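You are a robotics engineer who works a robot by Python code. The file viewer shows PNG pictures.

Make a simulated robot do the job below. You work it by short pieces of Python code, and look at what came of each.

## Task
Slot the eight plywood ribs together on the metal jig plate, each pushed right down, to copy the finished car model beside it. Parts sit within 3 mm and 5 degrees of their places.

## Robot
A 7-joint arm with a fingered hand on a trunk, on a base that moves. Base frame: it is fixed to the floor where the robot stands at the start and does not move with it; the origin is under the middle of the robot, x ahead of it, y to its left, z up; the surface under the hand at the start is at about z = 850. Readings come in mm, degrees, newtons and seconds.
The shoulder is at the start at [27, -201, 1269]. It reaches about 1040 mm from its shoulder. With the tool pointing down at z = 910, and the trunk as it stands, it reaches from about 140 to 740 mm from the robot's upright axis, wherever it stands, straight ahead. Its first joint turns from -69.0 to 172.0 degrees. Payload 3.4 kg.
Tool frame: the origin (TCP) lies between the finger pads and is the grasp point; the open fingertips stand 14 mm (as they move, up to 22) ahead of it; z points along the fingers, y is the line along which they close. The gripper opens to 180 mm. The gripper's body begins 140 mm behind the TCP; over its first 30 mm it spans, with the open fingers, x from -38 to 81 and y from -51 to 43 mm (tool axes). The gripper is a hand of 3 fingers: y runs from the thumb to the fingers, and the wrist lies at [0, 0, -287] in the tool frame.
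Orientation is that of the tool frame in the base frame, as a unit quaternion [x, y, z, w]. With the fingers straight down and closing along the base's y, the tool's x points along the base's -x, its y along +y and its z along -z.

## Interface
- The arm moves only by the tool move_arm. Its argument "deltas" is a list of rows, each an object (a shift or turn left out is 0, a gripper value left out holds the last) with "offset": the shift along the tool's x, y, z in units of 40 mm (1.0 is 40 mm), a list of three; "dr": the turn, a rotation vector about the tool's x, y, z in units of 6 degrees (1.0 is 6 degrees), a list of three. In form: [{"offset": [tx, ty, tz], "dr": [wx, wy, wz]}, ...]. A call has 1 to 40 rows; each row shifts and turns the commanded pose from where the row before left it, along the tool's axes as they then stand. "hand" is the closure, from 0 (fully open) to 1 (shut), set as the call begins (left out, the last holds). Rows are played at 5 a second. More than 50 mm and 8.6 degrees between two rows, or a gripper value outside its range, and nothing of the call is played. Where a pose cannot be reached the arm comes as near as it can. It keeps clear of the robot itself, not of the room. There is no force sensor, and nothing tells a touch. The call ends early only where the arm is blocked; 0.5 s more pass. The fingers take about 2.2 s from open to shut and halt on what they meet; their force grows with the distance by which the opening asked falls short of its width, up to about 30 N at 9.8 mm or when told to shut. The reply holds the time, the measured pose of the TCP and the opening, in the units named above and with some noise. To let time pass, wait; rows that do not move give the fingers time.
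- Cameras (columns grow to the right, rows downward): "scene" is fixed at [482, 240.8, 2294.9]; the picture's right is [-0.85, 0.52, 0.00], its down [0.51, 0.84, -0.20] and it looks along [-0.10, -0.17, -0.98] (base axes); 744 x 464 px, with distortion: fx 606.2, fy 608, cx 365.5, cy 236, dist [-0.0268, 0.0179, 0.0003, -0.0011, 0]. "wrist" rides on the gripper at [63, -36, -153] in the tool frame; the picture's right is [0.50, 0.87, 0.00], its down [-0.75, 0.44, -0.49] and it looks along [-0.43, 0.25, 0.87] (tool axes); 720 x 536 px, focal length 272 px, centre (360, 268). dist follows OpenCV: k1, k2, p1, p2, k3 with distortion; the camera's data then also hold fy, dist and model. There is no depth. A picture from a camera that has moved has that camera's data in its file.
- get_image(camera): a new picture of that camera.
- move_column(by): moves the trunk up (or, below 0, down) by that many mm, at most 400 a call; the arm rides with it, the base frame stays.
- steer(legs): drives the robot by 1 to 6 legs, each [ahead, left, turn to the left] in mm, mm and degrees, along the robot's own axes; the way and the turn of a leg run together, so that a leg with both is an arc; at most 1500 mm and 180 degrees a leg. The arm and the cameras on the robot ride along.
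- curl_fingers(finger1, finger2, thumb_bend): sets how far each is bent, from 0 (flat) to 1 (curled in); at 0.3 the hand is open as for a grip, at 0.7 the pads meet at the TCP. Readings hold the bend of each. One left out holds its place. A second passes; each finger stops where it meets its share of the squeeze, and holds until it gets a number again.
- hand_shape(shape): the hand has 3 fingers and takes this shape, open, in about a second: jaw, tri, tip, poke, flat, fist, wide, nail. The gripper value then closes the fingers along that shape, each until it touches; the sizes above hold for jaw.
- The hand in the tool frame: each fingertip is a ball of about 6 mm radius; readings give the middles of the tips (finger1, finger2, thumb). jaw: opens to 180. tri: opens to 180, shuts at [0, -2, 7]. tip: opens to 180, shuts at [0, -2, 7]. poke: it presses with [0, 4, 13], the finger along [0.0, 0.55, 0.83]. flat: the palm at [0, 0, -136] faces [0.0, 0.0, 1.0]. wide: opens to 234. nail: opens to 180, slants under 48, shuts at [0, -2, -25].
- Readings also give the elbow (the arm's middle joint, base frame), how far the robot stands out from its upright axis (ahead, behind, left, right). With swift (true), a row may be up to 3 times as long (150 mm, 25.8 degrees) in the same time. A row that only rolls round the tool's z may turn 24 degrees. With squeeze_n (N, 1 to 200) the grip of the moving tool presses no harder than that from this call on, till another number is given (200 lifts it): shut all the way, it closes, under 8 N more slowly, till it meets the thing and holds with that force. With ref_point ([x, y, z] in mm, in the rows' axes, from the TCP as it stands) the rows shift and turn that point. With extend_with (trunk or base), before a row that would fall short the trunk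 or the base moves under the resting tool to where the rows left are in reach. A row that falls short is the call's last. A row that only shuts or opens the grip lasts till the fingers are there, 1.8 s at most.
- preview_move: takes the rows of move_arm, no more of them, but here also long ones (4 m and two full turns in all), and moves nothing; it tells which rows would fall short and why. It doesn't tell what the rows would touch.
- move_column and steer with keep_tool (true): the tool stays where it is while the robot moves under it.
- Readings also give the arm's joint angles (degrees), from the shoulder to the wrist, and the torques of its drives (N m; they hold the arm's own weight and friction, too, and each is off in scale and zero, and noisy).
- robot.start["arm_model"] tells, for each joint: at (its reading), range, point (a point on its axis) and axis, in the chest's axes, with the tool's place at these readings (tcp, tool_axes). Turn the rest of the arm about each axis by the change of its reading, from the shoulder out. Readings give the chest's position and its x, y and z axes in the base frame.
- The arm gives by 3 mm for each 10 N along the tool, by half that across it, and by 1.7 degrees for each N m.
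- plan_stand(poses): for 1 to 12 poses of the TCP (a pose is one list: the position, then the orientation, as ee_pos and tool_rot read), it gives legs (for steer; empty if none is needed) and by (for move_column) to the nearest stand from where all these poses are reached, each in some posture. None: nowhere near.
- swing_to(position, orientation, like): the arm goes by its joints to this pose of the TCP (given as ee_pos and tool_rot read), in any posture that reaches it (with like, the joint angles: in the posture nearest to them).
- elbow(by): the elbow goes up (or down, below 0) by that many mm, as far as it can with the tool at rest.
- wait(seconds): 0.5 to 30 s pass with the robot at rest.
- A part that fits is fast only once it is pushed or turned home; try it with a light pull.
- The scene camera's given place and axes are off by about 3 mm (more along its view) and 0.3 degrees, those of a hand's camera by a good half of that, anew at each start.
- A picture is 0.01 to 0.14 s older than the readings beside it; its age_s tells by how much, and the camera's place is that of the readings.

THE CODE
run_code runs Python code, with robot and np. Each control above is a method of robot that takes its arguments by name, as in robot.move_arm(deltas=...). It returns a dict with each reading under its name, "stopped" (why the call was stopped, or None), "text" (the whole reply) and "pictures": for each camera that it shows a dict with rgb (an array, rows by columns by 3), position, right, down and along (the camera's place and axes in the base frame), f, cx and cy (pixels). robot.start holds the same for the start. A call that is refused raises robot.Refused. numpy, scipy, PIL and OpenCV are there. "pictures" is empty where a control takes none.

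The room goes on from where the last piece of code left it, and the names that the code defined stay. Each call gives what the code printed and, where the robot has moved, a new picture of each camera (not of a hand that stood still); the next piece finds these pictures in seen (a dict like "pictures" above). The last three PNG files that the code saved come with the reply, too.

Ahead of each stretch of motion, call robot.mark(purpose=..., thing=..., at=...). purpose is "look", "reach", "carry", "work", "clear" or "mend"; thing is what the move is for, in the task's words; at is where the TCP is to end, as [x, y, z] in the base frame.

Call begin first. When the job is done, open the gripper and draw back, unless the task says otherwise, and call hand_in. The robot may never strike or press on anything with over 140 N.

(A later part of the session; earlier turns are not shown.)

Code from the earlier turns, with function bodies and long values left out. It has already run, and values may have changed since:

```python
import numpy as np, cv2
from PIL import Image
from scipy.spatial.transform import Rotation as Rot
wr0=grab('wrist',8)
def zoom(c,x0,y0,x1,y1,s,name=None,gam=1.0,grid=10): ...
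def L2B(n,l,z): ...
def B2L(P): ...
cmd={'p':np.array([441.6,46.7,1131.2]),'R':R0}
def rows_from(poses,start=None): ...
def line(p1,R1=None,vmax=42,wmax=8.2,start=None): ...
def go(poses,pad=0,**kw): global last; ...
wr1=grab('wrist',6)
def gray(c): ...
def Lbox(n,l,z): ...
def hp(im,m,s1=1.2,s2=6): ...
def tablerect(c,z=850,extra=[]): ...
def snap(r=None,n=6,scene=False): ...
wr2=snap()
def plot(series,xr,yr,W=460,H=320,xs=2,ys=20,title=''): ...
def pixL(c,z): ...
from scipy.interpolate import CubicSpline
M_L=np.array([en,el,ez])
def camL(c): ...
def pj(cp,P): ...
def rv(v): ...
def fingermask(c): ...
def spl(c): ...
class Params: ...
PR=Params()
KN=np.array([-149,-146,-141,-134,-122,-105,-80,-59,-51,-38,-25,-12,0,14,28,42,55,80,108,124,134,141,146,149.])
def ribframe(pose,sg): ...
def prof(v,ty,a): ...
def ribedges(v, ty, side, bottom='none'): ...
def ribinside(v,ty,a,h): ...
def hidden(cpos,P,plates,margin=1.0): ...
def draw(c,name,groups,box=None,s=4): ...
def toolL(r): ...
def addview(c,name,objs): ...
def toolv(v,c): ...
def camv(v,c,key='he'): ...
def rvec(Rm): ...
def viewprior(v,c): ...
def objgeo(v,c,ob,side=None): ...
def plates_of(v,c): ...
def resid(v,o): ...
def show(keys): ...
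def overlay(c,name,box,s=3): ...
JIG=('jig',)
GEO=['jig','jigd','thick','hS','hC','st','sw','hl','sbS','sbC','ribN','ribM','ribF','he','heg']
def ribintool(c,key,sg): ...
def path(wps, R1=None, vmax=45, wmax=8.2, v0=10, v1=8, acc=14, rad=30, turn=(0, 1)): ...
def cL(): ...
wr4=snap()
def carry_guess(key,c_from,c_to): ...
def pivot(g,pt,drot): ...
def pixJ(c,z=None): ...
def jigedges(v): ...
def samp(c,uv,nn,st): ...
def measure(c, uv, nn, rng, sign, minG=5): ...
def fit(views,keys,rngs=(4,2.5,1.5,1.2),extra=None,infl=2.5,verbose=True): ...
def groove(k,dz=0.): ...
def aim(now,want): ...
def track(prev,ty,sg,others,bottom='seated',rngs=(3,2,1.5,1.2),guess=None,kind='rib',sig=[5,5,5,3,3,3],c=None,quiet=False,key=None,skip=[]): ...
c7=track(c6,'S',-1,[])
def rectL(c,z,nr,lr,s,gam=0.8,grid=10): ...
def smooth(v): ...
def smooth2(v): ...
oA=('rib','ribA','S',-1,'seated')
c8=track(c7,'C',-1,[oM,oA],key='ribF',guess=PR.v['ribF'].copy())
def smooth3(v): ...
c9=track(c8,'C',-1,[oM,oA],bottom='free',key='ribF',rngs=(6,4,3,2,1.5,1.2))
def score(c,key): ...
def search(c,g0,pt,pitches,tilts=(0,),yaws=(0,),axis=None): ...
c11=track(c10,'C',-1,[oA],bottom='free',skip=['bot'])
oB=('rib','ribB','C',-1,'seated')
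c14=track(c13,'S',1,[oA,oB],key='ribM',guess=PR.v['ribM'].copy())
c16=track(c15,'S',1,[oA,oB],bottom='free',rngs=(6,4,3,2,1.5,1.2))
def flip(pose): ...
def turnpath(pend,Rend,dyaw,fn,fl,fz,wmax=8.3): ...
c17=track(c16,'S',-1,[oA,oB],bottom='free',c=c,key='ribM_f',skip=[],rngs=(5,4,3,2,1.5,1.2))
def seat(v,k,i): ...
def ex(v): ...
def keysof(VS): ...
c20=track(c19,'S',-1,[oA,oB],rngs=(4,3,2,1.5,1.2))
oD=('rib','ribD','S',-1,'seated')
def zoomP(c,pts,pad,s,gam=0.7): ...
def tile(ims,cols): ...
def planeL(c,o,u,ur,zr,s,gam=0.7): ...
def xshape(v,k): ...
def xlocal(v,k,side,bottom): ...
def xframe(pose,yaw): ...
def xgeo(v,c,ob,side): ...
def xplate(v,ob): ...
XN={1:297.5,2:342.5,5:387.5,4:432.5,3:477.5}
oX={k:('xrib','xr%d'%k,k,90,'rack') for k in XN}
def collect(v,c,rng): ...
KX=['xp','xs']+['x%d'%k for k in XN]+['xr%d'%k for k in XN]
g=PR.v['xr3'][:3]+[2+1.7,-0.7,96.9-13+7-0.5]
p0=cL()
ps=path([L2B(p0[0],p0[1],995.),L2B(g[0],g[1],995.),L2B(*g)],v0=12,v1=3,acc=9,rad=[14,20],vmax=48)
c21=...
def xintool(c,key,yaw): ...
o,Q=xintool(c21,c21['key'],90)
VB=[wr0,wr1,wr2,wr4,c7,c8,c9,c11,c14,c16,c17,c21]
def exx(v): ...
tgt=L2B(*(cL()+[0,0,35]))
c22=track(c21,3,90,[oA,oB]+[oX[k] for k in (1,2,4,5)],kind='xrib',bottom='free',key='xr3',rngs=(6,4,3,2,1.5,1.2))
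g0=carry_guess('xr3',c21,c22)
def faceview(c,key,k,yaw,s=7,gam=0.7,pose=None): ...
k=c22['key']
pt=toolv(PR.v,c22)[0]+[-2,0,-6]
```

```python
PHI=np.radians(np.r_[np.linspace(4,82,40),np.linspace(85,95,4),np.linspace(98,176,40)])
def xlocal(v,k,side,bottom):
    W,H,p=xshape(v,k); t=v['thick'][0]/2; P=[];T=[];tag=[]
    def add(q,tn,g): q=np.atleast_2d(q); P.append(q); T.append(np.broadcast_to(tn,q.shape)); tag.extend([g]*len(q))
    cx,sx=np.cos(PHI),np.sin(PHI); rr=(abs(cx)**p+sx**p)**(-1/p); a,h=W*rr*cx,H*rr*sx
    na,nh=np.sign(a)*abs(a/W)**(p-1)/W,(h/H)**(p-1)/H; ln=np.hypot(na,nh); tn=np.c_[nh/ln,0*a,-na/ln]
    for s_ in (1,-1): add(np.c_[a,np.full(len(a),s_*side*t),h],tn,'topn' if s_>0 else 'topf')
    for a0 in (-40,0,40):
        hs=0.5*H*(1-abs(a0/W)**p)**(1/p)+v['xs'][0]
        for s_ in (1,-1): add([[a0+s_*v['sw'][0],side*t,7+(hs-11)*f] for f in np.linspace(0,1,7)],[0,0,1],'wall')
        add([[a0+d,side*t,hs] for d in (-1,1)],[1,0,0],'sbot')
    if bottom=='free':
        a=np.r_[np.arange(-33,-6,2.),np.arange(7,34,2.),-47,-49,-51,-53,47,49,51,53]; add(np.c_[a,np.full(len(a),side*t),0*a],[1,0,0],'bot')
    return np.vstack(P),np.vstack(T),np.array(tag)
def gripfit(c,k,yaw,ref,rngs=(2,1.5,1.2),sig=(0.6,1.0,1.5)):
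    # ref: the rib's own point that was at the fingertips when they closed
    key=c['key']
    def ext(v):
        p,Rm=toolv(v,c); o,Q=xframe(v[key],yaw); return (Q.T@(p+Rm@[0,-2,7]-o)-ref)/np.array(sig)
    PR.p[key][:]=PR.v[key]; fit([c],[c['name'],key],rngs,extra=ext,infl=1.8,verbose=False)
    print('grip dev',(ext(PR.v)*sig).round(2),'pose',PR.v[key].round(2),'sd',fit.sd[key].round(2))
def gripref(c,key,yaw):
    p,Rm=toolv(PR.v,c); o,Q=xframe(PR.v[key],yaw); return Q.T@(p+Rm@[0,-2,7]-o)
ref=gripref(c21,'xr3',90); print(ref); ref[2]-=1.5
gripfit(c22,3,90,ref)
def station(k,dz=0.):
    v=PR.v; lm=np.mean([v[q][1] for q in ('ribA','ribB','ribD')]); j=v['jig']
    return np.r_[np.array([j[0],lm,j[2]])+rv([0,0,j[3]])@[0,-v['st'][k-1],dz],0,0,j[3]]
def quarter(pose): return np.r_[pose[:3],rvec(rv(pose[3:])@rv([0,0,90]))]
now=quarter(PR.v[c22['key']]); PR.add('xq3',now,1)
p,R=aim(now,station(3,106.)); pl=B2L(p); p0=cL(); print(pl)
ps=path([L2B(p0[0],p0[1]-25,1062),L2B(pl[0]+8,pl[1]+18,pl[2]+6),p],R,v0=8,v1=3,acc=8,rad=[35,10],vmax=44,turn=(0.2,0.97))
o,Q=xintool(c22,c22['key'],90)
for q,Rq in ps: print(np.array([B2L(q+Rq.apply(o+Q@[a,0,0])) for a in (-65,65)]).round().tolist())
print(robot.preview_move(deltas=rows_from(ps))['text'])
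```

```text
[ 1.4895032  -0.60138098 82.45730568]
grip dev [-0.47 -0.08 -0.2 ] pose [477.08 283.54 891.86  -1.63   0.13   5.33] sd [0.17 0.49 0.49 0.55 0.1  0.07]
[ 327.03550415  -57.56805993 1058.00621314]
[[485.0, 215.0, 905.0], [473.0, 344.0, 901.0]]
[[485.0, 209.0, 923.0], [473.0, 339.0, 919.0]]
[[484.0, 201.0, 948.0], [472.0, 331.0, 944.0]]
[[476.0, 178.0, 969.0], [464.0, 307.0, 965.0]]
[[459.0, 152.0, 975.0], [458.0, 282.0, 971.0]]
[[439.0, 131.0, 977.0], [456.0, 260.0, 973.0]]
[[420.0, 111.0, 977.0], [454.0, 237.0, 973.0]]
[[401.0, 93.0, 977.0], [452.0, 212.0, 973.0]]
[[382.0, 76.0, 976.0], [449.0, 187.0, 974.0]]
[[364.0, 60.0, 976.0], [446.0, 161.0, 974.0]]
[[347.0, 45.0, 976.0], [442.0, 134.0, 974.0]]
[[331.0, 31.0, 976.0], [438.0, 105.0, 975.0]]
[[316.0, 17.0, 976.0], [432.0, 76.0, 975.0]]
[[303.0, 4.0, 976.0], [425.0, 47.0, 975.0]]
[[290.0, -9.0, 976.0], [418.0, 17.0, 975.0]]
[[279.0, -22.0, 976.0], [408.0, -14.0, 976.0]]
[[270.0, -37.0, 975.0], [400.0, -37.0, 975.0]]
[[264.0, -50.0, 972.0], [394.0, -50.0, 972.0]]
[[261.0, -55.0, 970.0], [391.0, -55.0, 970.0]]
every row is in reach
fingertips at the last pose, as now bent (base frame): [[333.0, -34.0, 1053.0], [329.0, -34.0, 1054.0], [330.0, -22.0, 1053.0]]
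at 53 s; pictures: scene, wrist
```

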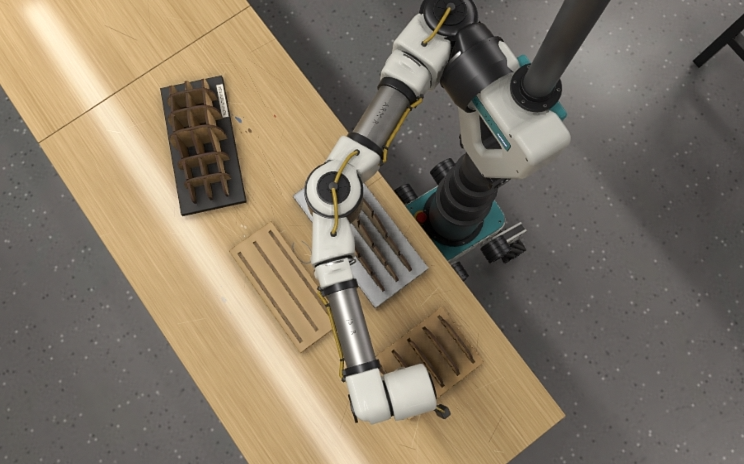

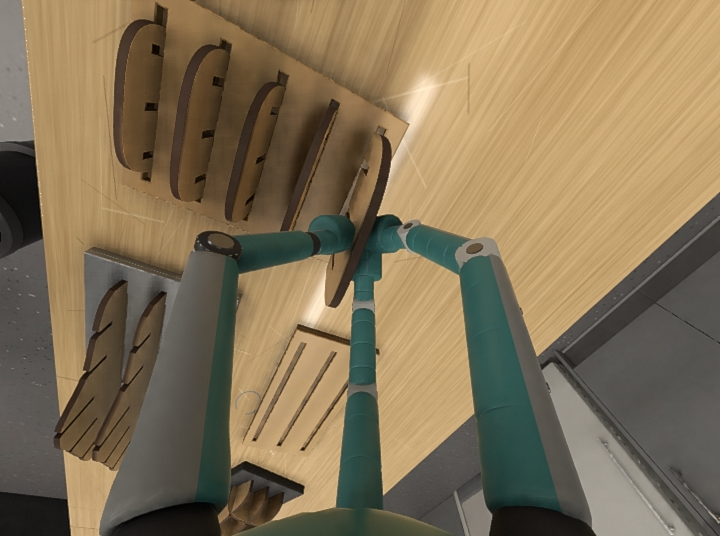

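```python
def aim2(c,now,want,off=None):
    p,Rm=toolv(PR.v,c); Q=rv(want[3:])@rv(now[3:]).T; p1=want[:3]+Q@(p-now[:3]); R1=Q@Rm
    dp=p-B2L(c['cmdp']) if off is None else np.array(off); dR=Rm@(M_L@c['cmdR'].as_matrix()).T
    return M_L.T@(p1-dp), Rot.from_matrix(M_L.T@dR.T@R1)
p,R=aim2(c22,now,station(3,104.),off=[-1.6,0.7,0.6]); pl=B2L(p); print(pl)
ps=path([L2B(p0[0],p0[1]-25,1062),L2B(pl[0]+8,pl[1]+18,pl[2]+6),p],R,v0=8,v1=3,acc=8,rad=[35,10],vmax=44,turn=(0.2,0.97))
robot.mark(purpose='carry',thing='tallest cross rib',at=[float(v) for v in p])
r=go(ps)
LONG=[oA,oB,oD]
c23=track(c22,3,0,LONG,kind='xrib',bottom='free',key='xq3',rngs=(4,3,2,1.5,1.2))
gripfit(c23,3,0,ref); print('off',(PR.v[c23['key']]-station(3)).round(2))
overlay(c23,'a.png',(100,0,620,420),3); Image.fromarray(faceview(c23,c23['key'],3,0)).save('b.png')
```

```text
[ 329.27942424  -56.97818586 1055.65704987]
t 58.2 stopped None | L meas [ 328.5  -57.7 1057.2] cmd [ 329.3  -57.  1055.7] | rot err(base) [0.05 0.29 0.15]
 width 5.8 bend [0.7, 0.72, 0.68] tips [[3.0, 3.3, 6.3], [0.7, 3.7, 5.0], [-0.2, -9.4, 6.8]]
 q [99.2, 29.3, -85.5, 122.1, -81.5, 96.7, 8.1] tau [12.83, -0.67, 10.34, -2.01, 0.96, -0.02, -0.26]
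v23 ('jig',) gro:12/0.27 jout:136/0.11
v23 ('xrib', 'xq3_23') bot:19/0.11 sbot:4/0.24 topf:32/0.10 topn:65/0.16 wall:28/0.11
v23 ('rib', 'ribA') end:3/0.13 mouth:9/0.31 sbot:4/0.07 sh:3/0.10 topf:32/0.13 topn:28/0.09 wall:12/0.09
v23 ('rib', 'ribB') end:6/0.10 mouth:11/0.24 sbot:8/0.23 sh:4/0.01 topf:35/0.23 topn:36/0.39 wall:20/0.12
v23 ('rib', 'ribD') mouth:17/0.26 topf:44/0.21 topn:65/0.12 wall:6/0.10
xq3_23 [326.51 -54.54 968.31  -0.37   1.29   2.04] | tool-cmd [-0.93  0.56  0.52] [0.07 0.46 0.14]
 moved in the hand by [-0.8  -0.21 -0.03 -0.24  0.92  1.88]
grip dev [-0.44 -0.17  0.09] pose [326.74 -54.51 968.05  -0.32   0.78   2.01] sd [0.51 0.19 0.51 0.11 0.58 0.08]
off [ -0.47  -0.52 103.63  -0.32   0.78   1.91]
at 58 s; pictures: scene, wrist, a.png, b.png
```

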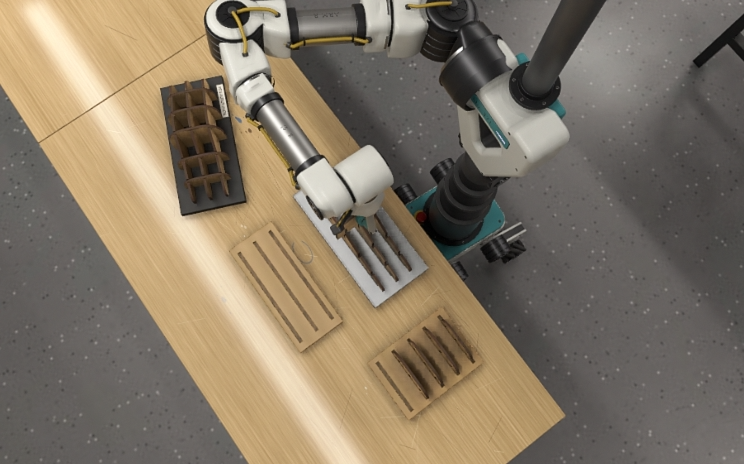

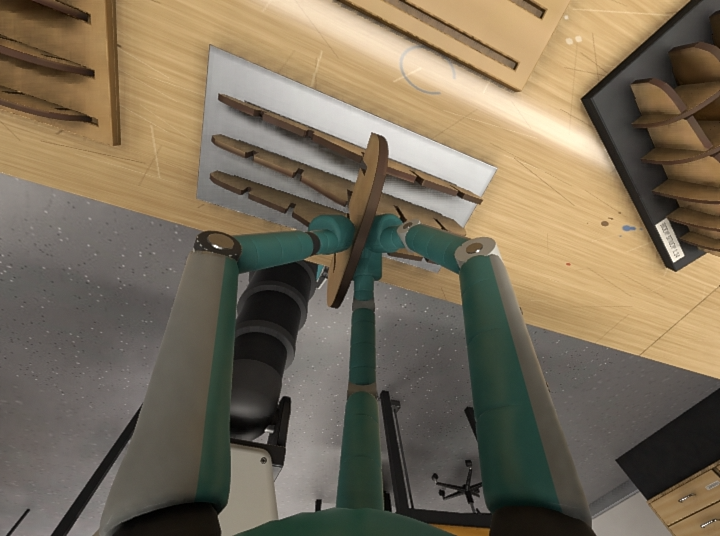

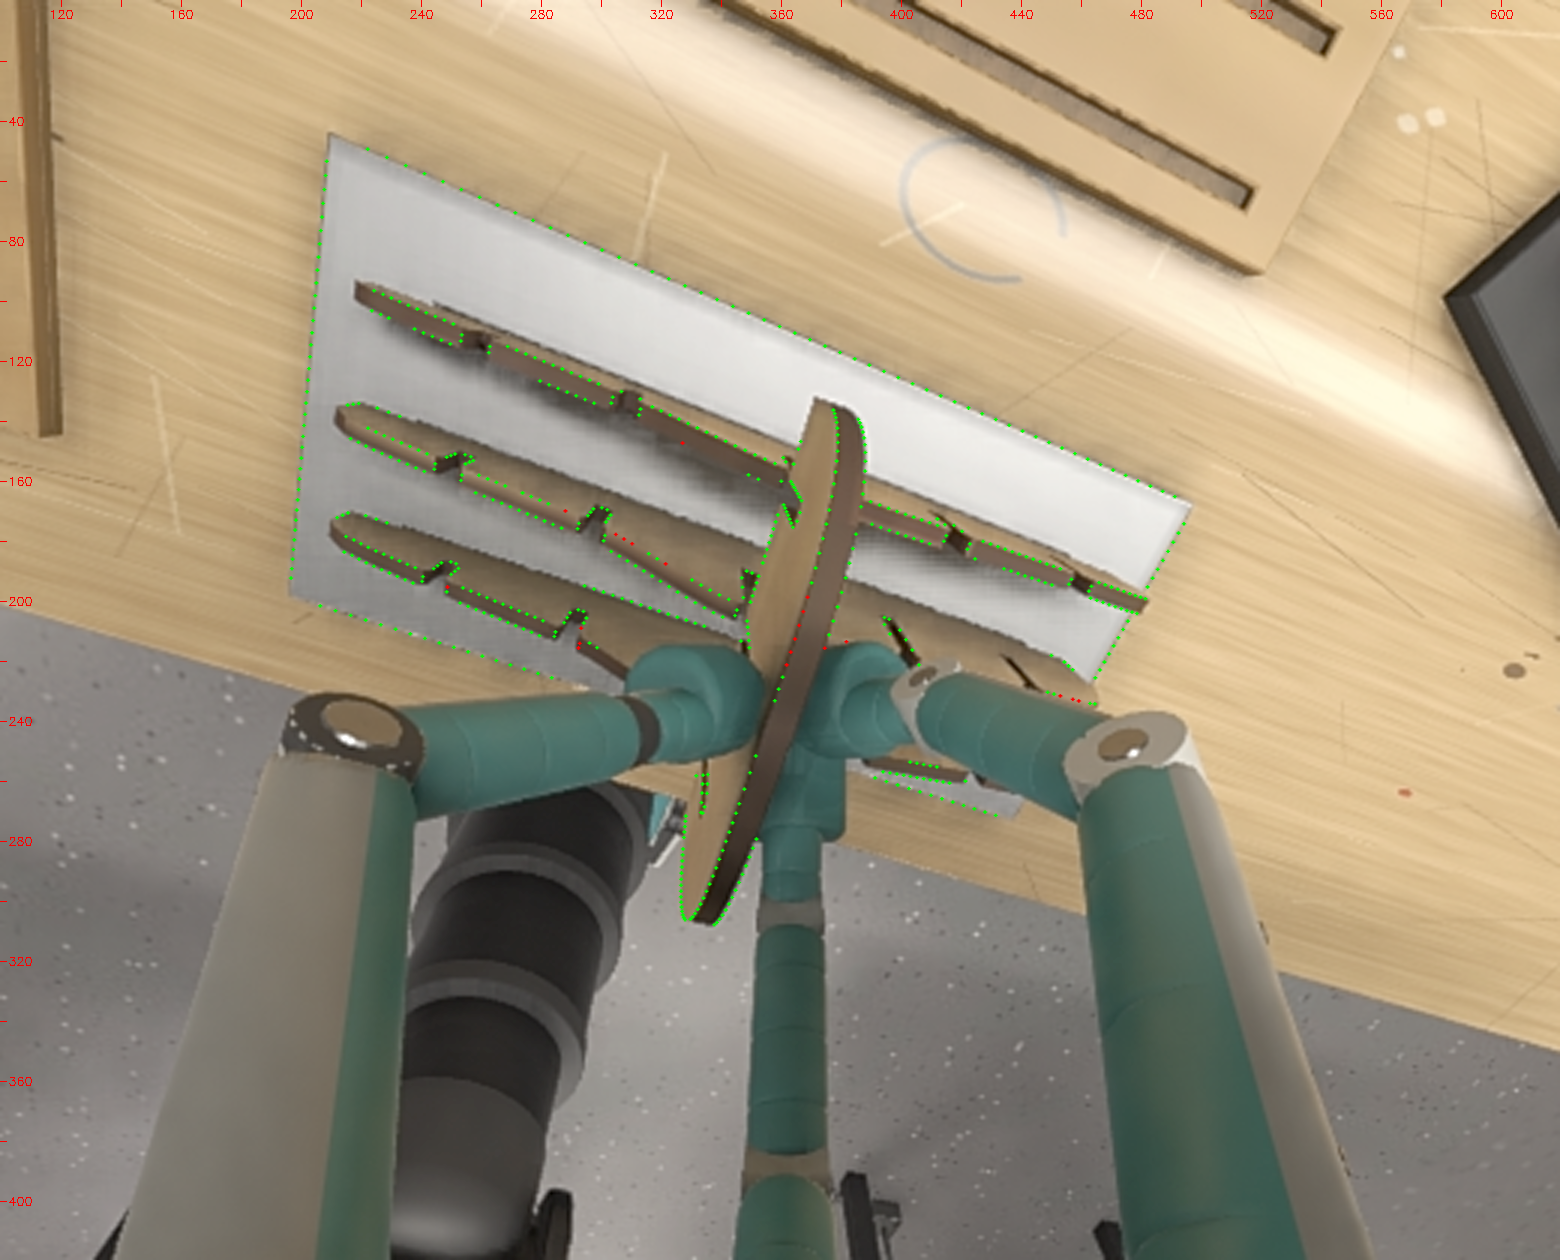

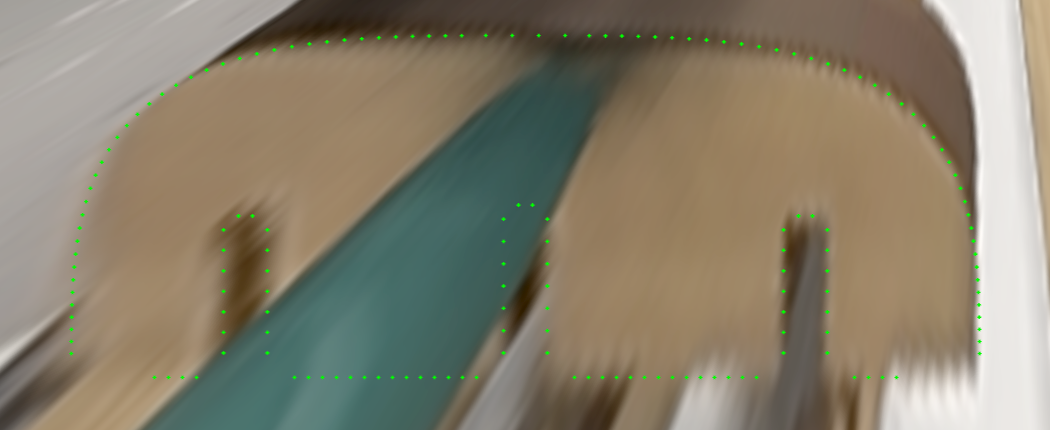

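```python
def exL(v): return np.r_[seat(v,'ribA',-1),seat(v,'ribB',0),seat(v,'ribD',1)]
c20['objs']=[JIG,oA,oB,oD]; PR.p['ribD'][:]=groove(1)
fit([c17,c20,c21,c23],['ribA','ribB','ribD']+[c['name'] for c in (c17,c20,c21,c23)]+[c17['key']],(1.5,1.2),extra=exL,verbose=False)
for k,i in (('ribA',-1),('ribB',0),('ribD',1)): print(k,(PR.v[k]-groove(i)).round(2),fit.sd[k].round(2))
gripfit(c23,3,0,ref); now=PR.v[c23['key']].copy(); now[4]*=0.7
p1,R1=aim2(c23,now,station(3,99.)); p2,R2=aim2(c23,now,station(3,56.))
robot.mark(purpose='carry',thing='tallest cross rib',at=[float(v) for v in p2])
r=go([(p1,R1)]+line(p2,R2,vmax=9,start=(p1,R1)))
c24=track(c23,3,0,LONG,kind='xrib',bottom='free',rngs=(4,3,2,1.5,1.2))
gripfit(c24,3,0,ref); print('off',(PR.v[c24['key']]-station(3)).round(2))
overlay(c24,'a.png',(260,90,460,330),5);
```

```text
ribA [ 0.01 -0.3  -0.05 -0.   -0.13  0.  ] [0.17 0.17 0.11 0.04 0.13 0.05]
ribB [ 0.13  0.2   0.01 -0.   -0.03 -0.11] [0.16 0.16 0.11 0.04 0.13 0.04]
ribD [ 0.02 -0.34  0.02  0.01  0.23  0.05] [0.16 0.17 0.14 0.05 0.14 0.04]
grip dev [-0.42 -0.17  0.09] pose [326.54 -54.54 967.98  -0.31   0.69   1.96] sd [0.51 0.19 0.51 0.11 0.58 0.08]
t 60.2 stopped None | L meas [ 327.4  -54.7 1009.3] cmd [ 329.1  -57.1 1008.1] | rot err(base) [-0.05  0.34 -0.04]
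 width 5.7 bend [0.71, 0.72, 0.68] tips [[3.0, 3.3, 6.3], [0.7, 3.7, 5.0], [-0.2, -9.4, 6.8]]
 q [95.2, 29.5, -88.8, 123.8, -87.7, 93.9, 11.1] tau [12.52, -0.63, 10.1, -0.74, 0.88, -0.1, -0.27]
v24 ('jig',) gro:24/0.22 jout:110/0.11
v24 ('xrib', 'xq3_24') bot:16/0.14 sbot:4/0.21 topf:33/0.09 topn:66/0.16 wall:13/0.10
v24 ('rib', 'ribA') end:3/0.16 mouth:15/0.13 sbot:2/0.02 sh:3/0.03 topf:44/0.11 topn:40/0.12 wall:18/0.11
v24 ('rib', 'ribB') end:3/0.21 mouth:8/0.10 sbot:7/0.21 sh:6/0.04 topf:31/0.36 topn:19/0.10 wall:12/0.04
v24 ('rib', 'ribD') mouth:16/0.20 sbot:4/0.41 topf:56/0.15 topn:67/0.08 wall:22/0.11
xq3_24 [326.7  -54.42 921.87  -0.76   0.7    0.15] | tool-cmd [-2.02  0.88  1.38] [-0.11  0.31  0.02]
 moved in the hand by [ 0.13 -0.35  0.51 -0.58  0.6   0.12]
grip dev [-0.33 -0.53 -0.24] pose [327.53 -54.4  921.65  -0.65  -0.63   0.12] sd [0.67 0.17 0.56 0.11 0.73 0.08]
off [ 0.31 -0.29 57.22 -0.65 -0.63  0.03]
at 60 s; pictures: scene, wrist, a.png
```

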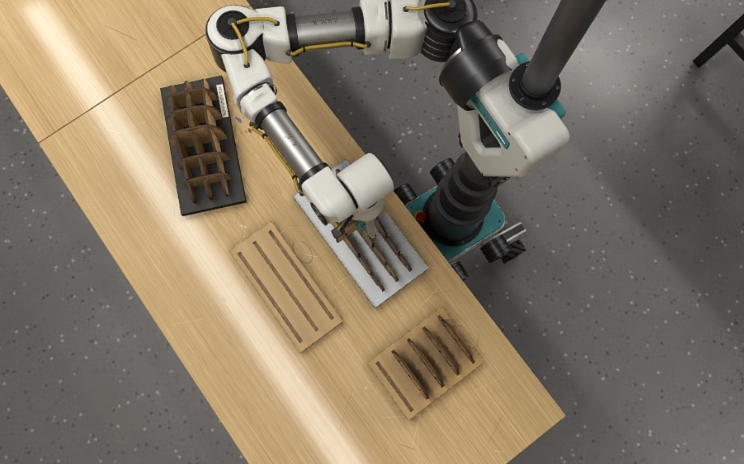

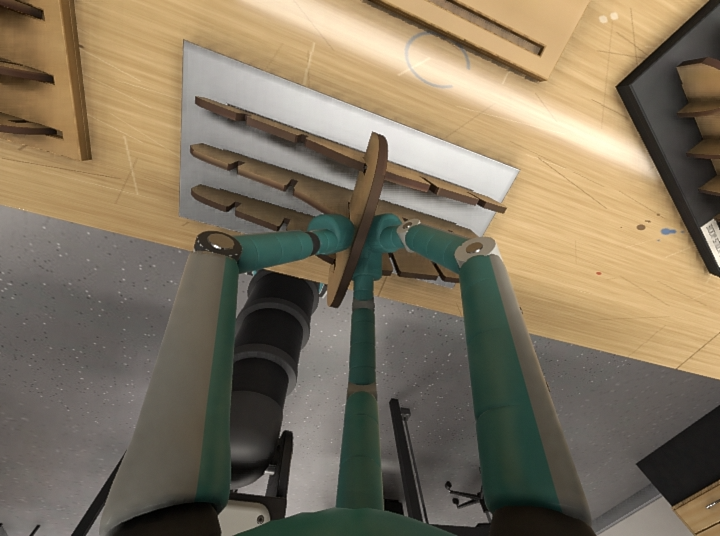

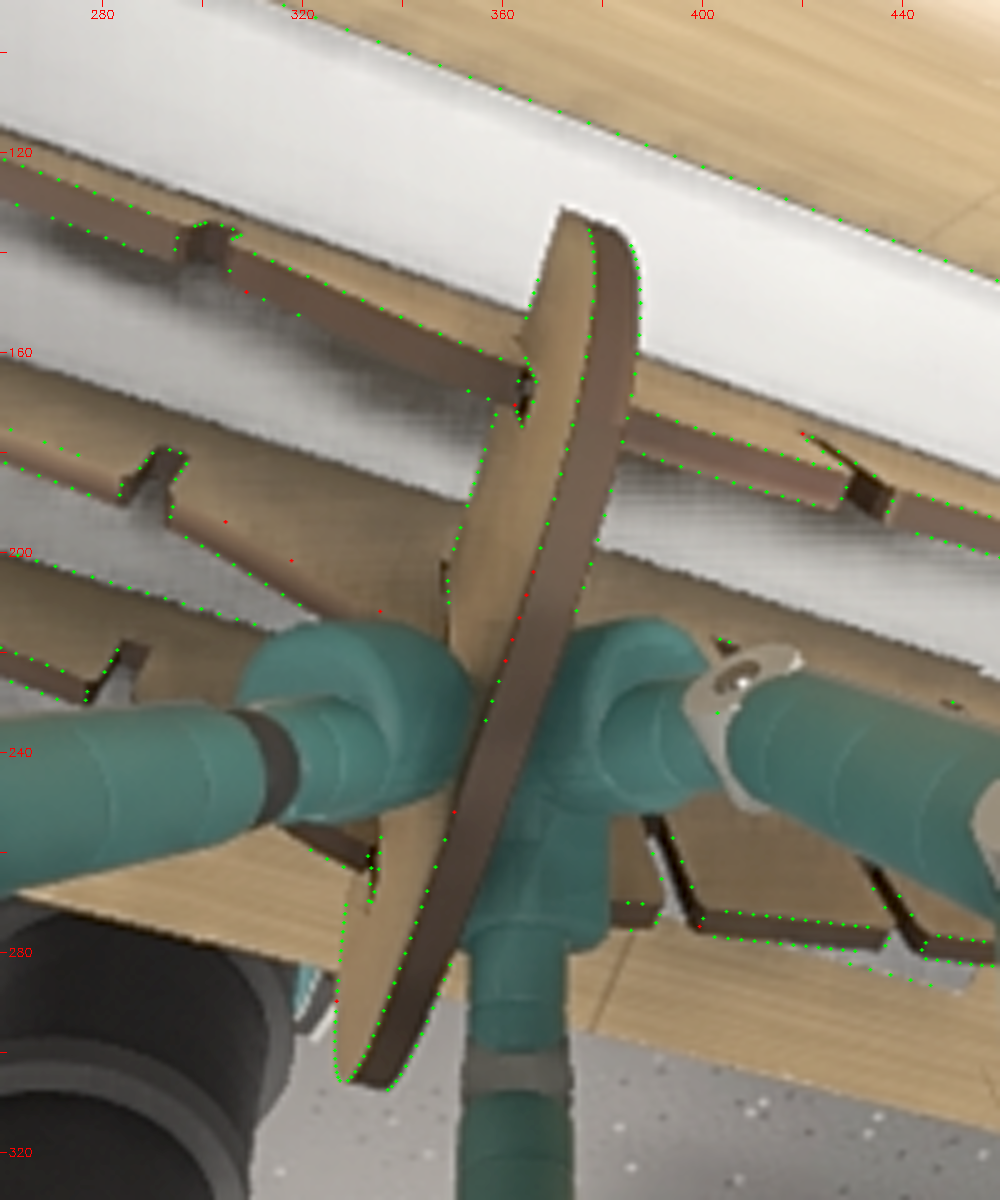

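```python
now=PR.v[c24['key']].copy(); now[4]=0; now[0]=station(3)[0]; now[3]*=0.7
p2,R2=aim2(c24,now,station(3,27.))
robot.mark(purpose='work',thing='tallest cross rib',at=[float(v) for v in p2])
r=go(line(p2,R2,vmax=4.5))
c25=track(c24,3,0,LONG,kind='xrib',bottom='free',rngs=(6,4,3,2,1.5,1.2))
gripfit(c25,3,0,ref,sig=(1,1,5)); print('off',(PR.v[c25['key']]-station(3)).round(2))
overlay(c25,'a.png',(260,90,460,330),5);
```

```text
t 62.4 stopped None | L meas [328.5 -56.8 979.3] cmd [329.1 -57.5 977.9] | rot err(base) [-0.07  0.05  0.11]
 width 5.7 bend [0.7, 0.72, 0.68] tips [[3.0, 3.3, 6.3], [0.7, 3.7, 5.0], [-0.2, -9.4, 6.8]]
 q [92.9, 29.9, -91.7, 124.3, -91.8, 91.2, 11.2] tau [12.62, -0.04, 10.14, -0.51, 0.91, -0.19, -0.26]
v25 ('jig',) gro:17/0.30 jout:100/0.13
v25 ('xrib', 'xq3_25') bot:13/0.06 topf:34/0.16 topn:59/0.22 wall:6/0.19
v25 ('rib', 'ribA') end:3/0.06 mouth:11/0.21 sbot:8/0.13 sh:3/0.08 topf:37/0.11 topn:36/0.12 wall:18/0.12
v25 ('rib', 'ribB') end:3/0.27 mouth:8/0.68 sbot:4/0.36 sh:3/0.07 topf:29/0.16 topn:21/0.31 wall:14/0.46
v25 ('rib', 'ribD') end:1/0.35 mouth:18/0.23 sbot:8/0.58 topf:48/0.21 topn:69/0.09 wall:24/0.23
xq3_25 [328.51 -54.41 890.86  -0.2   -0.84   0.51] | tool-cmd [-1.37  0.69  0.81] [-0.09  0.04  0.02]
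 moved in the hand by [-0.07 -0.17 -0.02 -0.03  0.08  0.41]
grip dev [-0.21 -0.37 -0.11] pose [328.57 -54.4  890.71  -0.17  -1.     0.5 ] sd [0.97 0.18 0.63 0.11 1.09 0.1 ]
off [ 1.36 -0.29 26.29 -0.17 -1.    0.4 ]
at 62 s; pictures: scene, wrist, a.png
```

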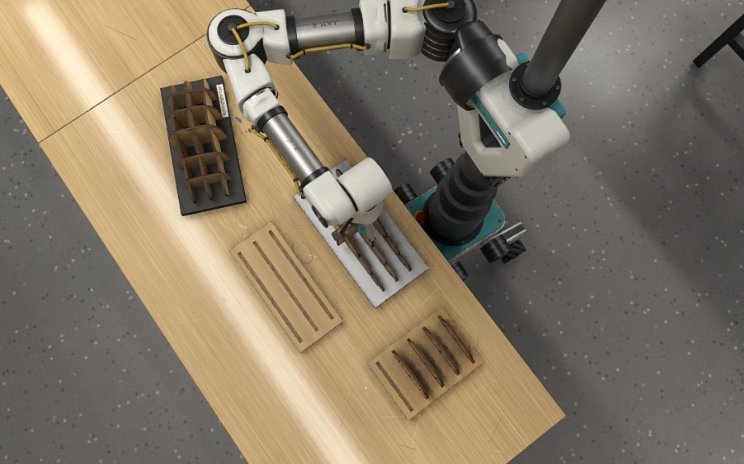

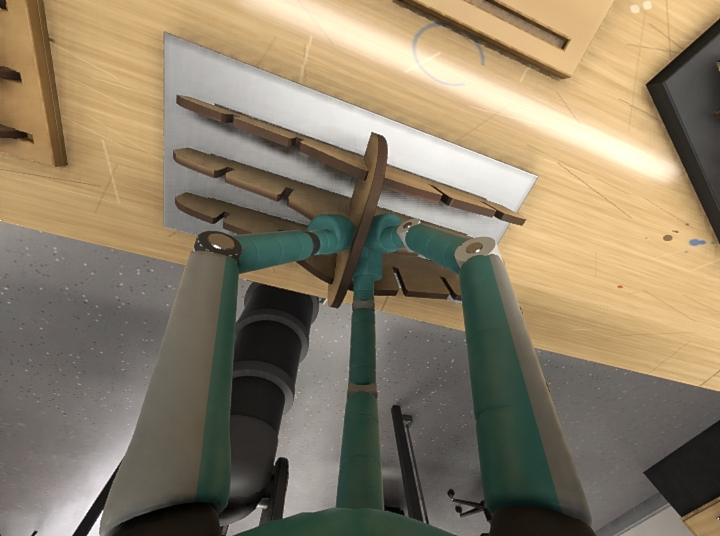

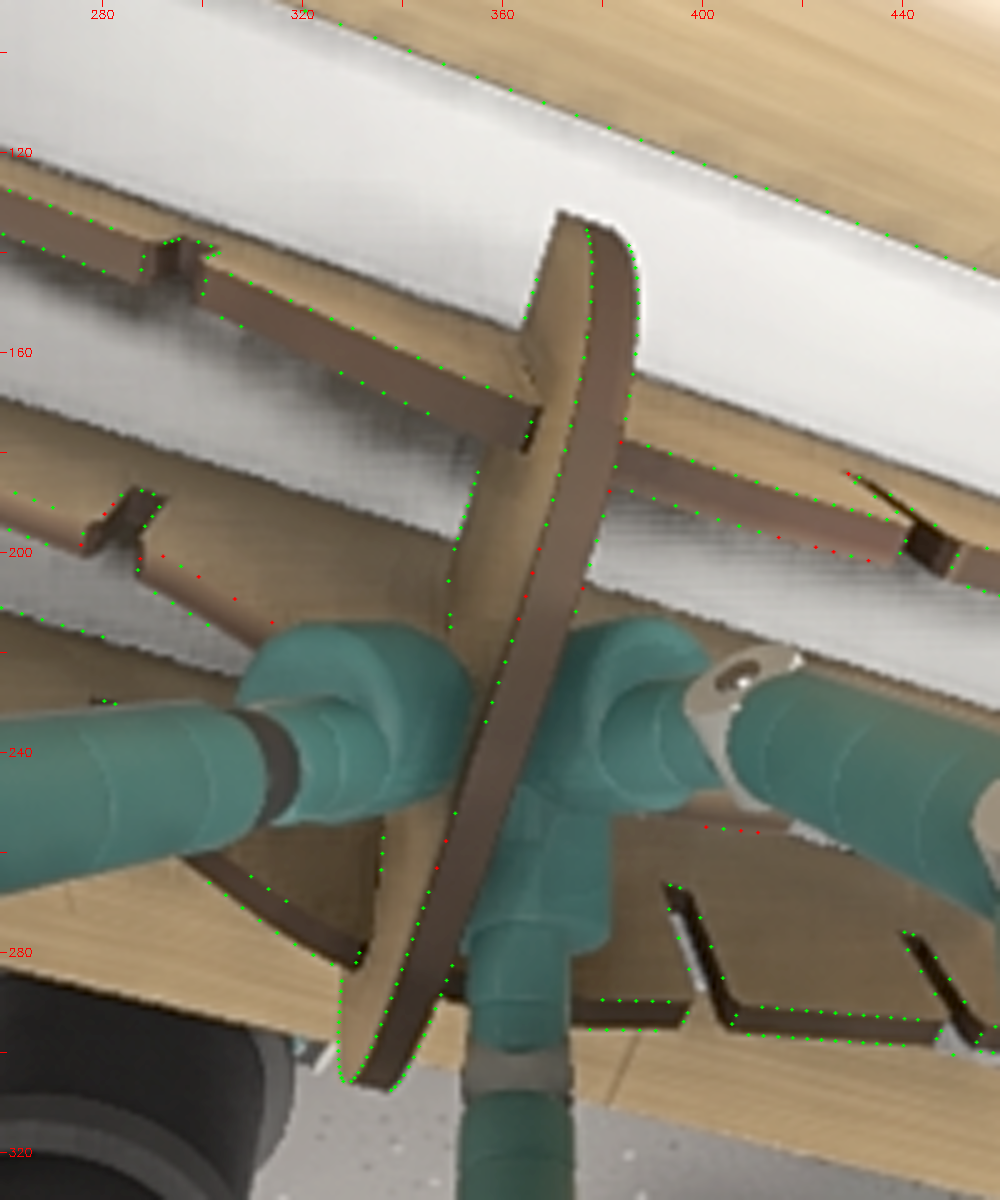

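```python
robot.mark(purpose='work',thing='tallest cross rib',at=[float(v) for v in cmd['p']])
r=go([],pad=2,hand=0.88)
def dropfit(prev,k,others,dzs=(0,5,10,15,20,26)):
    c=track(prev,k,0,others,kind='xrib',bottom='seated',guess=station(k),quiet=True,rngs=(3,2))
    key=c['key']; best=[]; objs=c['objs']; c['objs']=[objs[1]]; c['occ']=objs[2:]
    for dz in dzs:
        PR.v[key][:]=station(k,dz); PR.p[key][:]=PR.v[key]; PR.s[key][:]=[.7,1,5,1.5,.5,.5]
        try: fit([c],[key],(3,2,1.3),verbose=False); best.append((score(c,key),PR.v[key].copy()))
        except Exception: pass
    best.sort(key=lambda x:-x[0]); c['objs']=objs; c['occ']=[]
    print([(round(s),round(p[2]-station(k)[2],1)) for s,p in best])
    PR.v[key][:]=best[0][1]; fit([c],[c['name'],key],(1.5,1.2),verbose=False); print('off',(PR.v[key]-station(k)).round(2),'sd',fit.sd[key].round(2))
    return c
c26=dropfit(c25,3,LONG)
overlay(c26,'a.png',(260,90,460,330),5);
```

```text
t 63.9 stopped None | L meas [328.3 -56.9 979.5] cmd [329.1 -57.5 977.9] | rot err(base) [-0.07  0.05  0.11]
 width 21.8 bend [0.65, 0.65, 0.65] tips [[15.3, 8.7, 7.6], [-14.6, 9.7, 7.7], [-0.8, -17.1, 7.5]]
 q [92.9, 30.0, -91.6, 124.3, -91.8, 91.2, 11.2] tau [13.04, -0.2, 10.25, -0.76, 0.92, 0.04, -0.29]
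xq3_26 [327.51 -54.65 864.99  -0.22  -0.28   0.15] | tool-cmd [-1.81  0.63  0.75] [-0.07  0.02  0.04]
 moved in the hand by [ -0.68  -0.21 -25.7   -0.06   0.75  -0.38]
[(52, np.float64(14.7)), (51, np.float64(10.1)), (50, np.float64(15.2)), (48, np.float64(0.4)), (46, np.float64(2.7)), (17, np.float64(27.0))]
off [-0.19  0.47 17.73 -1.2  -0.06 -0.04] sd [0.55 0.7  1.3  0.41 0.47 0.19]
at 64 s; pictures: scene, wrist, a.png
```

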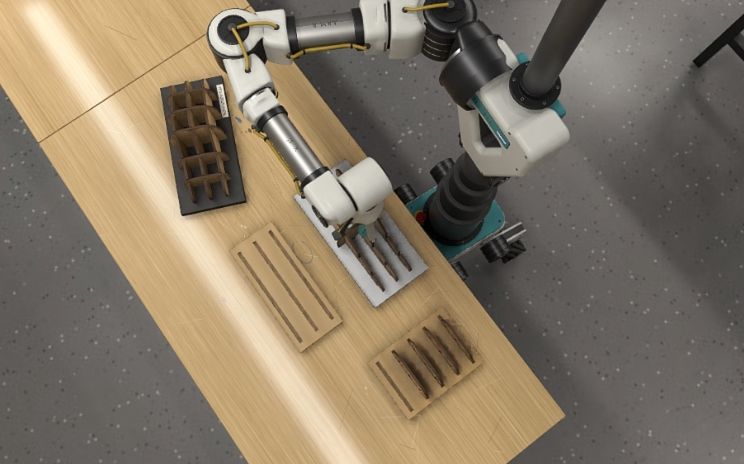

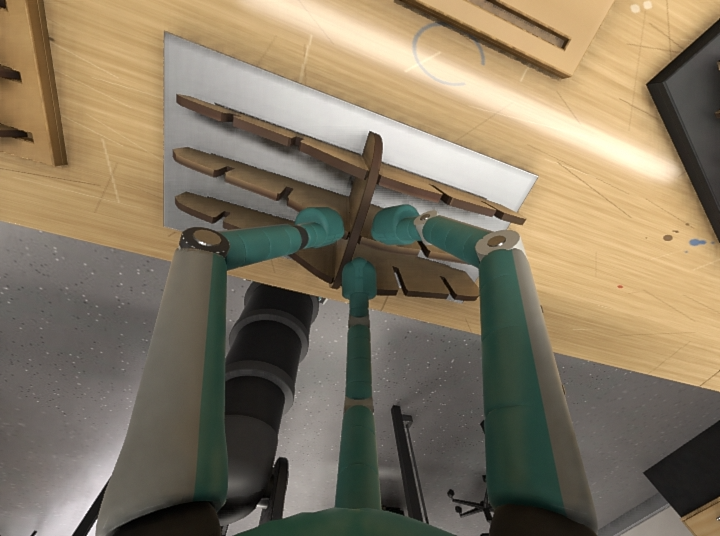

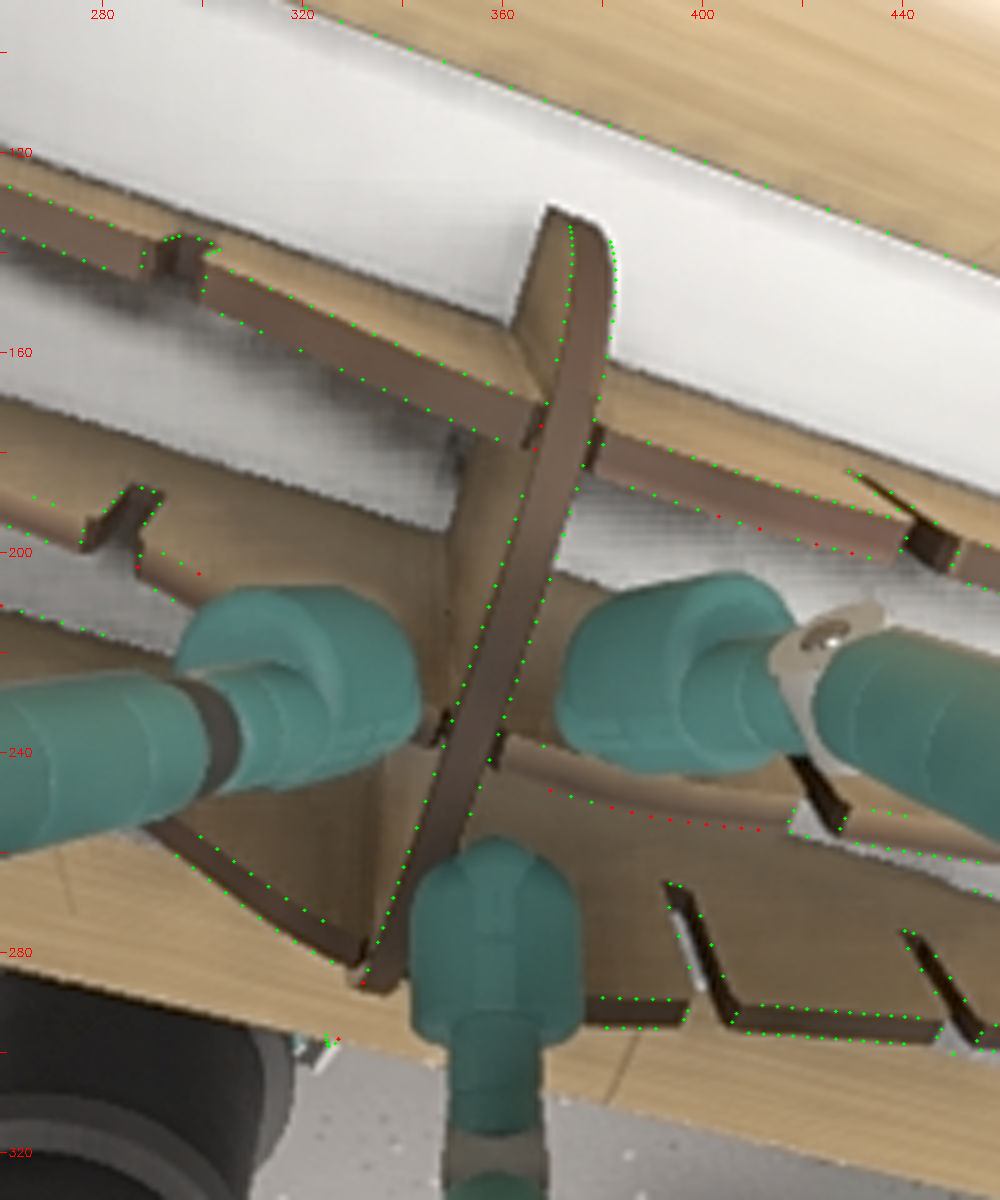

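```python
def xover(c,k,poses,box,s,yaw=0,gam=0.55):
    cp=camv(PR.v,c); G=[]
    for pose,col in zip(poses,[(0,255,0),(255,0,0),(0,120,255)]):
        o,Rm=xframe(pose,yaw); side=np.sign(((cp[0]-o)@Rm)[1]); P,T,tag=xlocal(PR.v,k,side,'free'); m=np.isin(tag,['topn','topf','bot']); G.append((pj(cp,P[m]@Rm.T+o),col))
    x0,y0,x1,y1=box; im=zoom(c,x0,y0,x1,y1,s,None,gam,grid=10)
    for uv,col in G:
        for u in uv: cv2.circle(im,(int((u[0]-x0+.5)*s*16),int((u[1]-y0+.5)*s*16)),20,col,-1,cv2.LINE_AA,4)
    return im
d=[0,-0.4,0,0,0,0]
Image.fromarray(tile([xover(c26,3,[station(3)+d,station(3,4)+d],(315,250,365,300),14),xover(c26,3,[station(3)+d,station(3,4)+d],(345,125,395,175),14)],2)).save('a.png')
k=c26['key']; PR.v[k][:]=station(3)+d; PR.p[k][:]=PR.v[k]; fit([c26],[c26['name'],k],(2,1.5,1.2)); print((PR.v[k]-station(3)).round(2),fit.sd[k].round(2))
```

```text
v26 ('jig',) gro:18/0.36 jout:100/0.11
v26 ('xrib', 'xq3_26') topf:39/0.13 topn:53/0.47 wall:2/0.24
v26 ('rib', 'ribA') end:6/0.05 mouth:12/0.13 sbot:6/0.13 sh:6/0.15 topf:43/0.11 topn:43/0.10 wall:17/0.05
v26 ('rib', 'ribB') end:3/0.09 mouth:14/0.59 sbot:4/0.47 sh:3/0.03 topf:44/0.22 topn:23/0.23 wall:12/0.29
v26 ('rib', 'ribD') mouth:20/0.31 sbot:8/0.47 topf:54/0.16 topn:69/0.07 wall:25/0.19
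[-0.02 -0.37  0.26 -0.03 -0.02  0.  ] [0.51 0.67 1.1  0.39 0.46 0.16]
at 64 s; pictures: a.png
```

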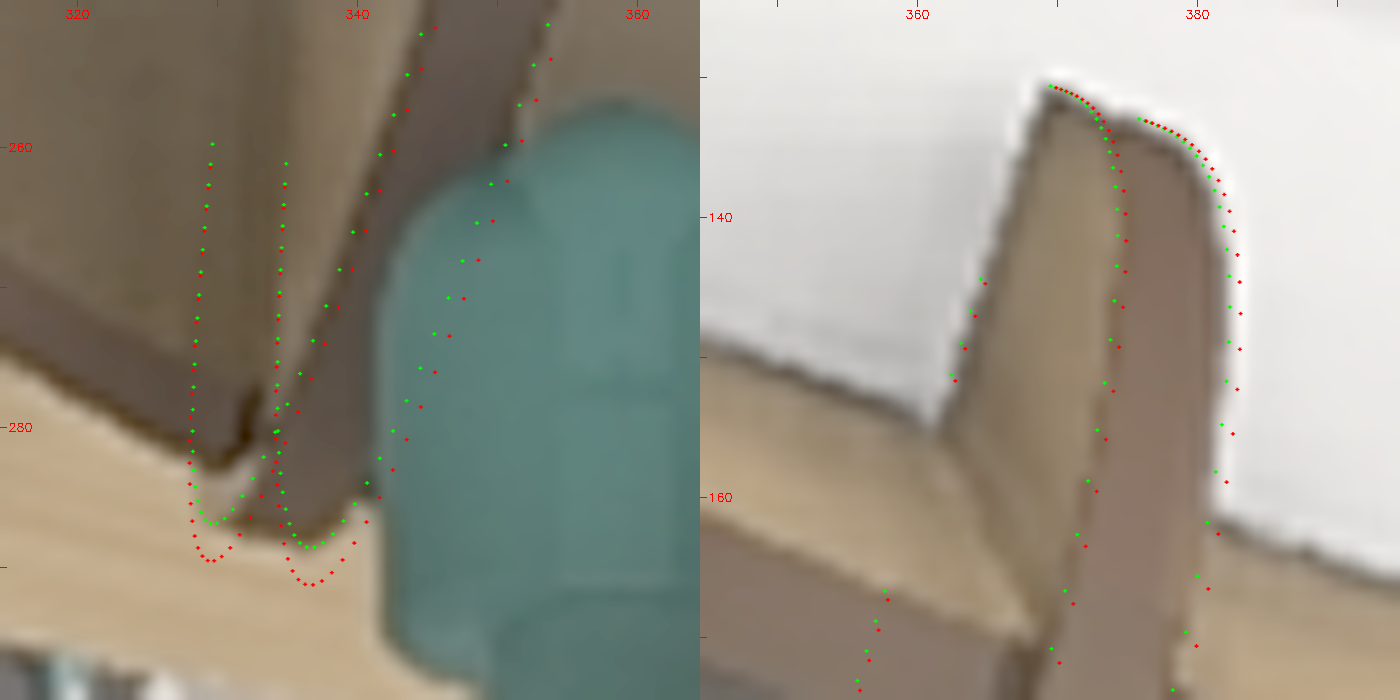

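```python
PR.add('xs3',station(3)+[0,-.3,0,0,0,0],[.7,1,1,.5,.5,.5]); oS={3:('xrib','xs3',3,0,'seated')}
p0=cL()
ps=[(L2B(*(p0+d)),cmd['R']) for d in ([0,0.5,0],[0,1.0,-0.5],[0,1.0,-3],[0,1.0,-5.5],[0,1.0,-7.5])]
robot.mark(purpose='work',thing='tallest cross rib',at=[float(v) for v in ps[-1][0]])
r=go(ps,hand=1.0)
c27=track(c26,3,0,LONG,kind='xrib',bottom='seated',guess=station(3),sig=[.7,1,3,1,.5,.5],quiet=True); print('off',(PR.v[c27['key']]-station(3)).round(2))
overlay(c27,'a.png',(260,90,460,330),5);
```

```text
t 66.2 stopped None | L meas [327.6 -56.1 976.4] cmd [329.1 -56.5 970.4] | rot err(base) [-0.08 -0.07  0.11]
 width 1.2 bend [0.7, 0.7, 0.73] tips [[6.6, 2.0, 7.9], [-4.7, 5.3, 6.5], [-0.2, -2.9, 4.0]]
 q [92.6, 29.8, -91.8, 124.2, -92.2, 91.1, 11.2] tau [9.06, -0.17, 4.49, -0.9, -0.26, -0.85, -0.3]
xq3_27 [327.32 -54.17 864.72  -0.24   0.04  -0.03] | tool-cmd [-2.19  0.37  6.58] [-0.12 -0.06  0.05]
 moved in the hand by [ 0.34 -0.35  1.75 -0.16  0.15 -0.13]
off [ 0.11 -0.06  0.3  -0.24  0.04 -0.12]
at 66 s; pictures: scene, wrist, a.png
```

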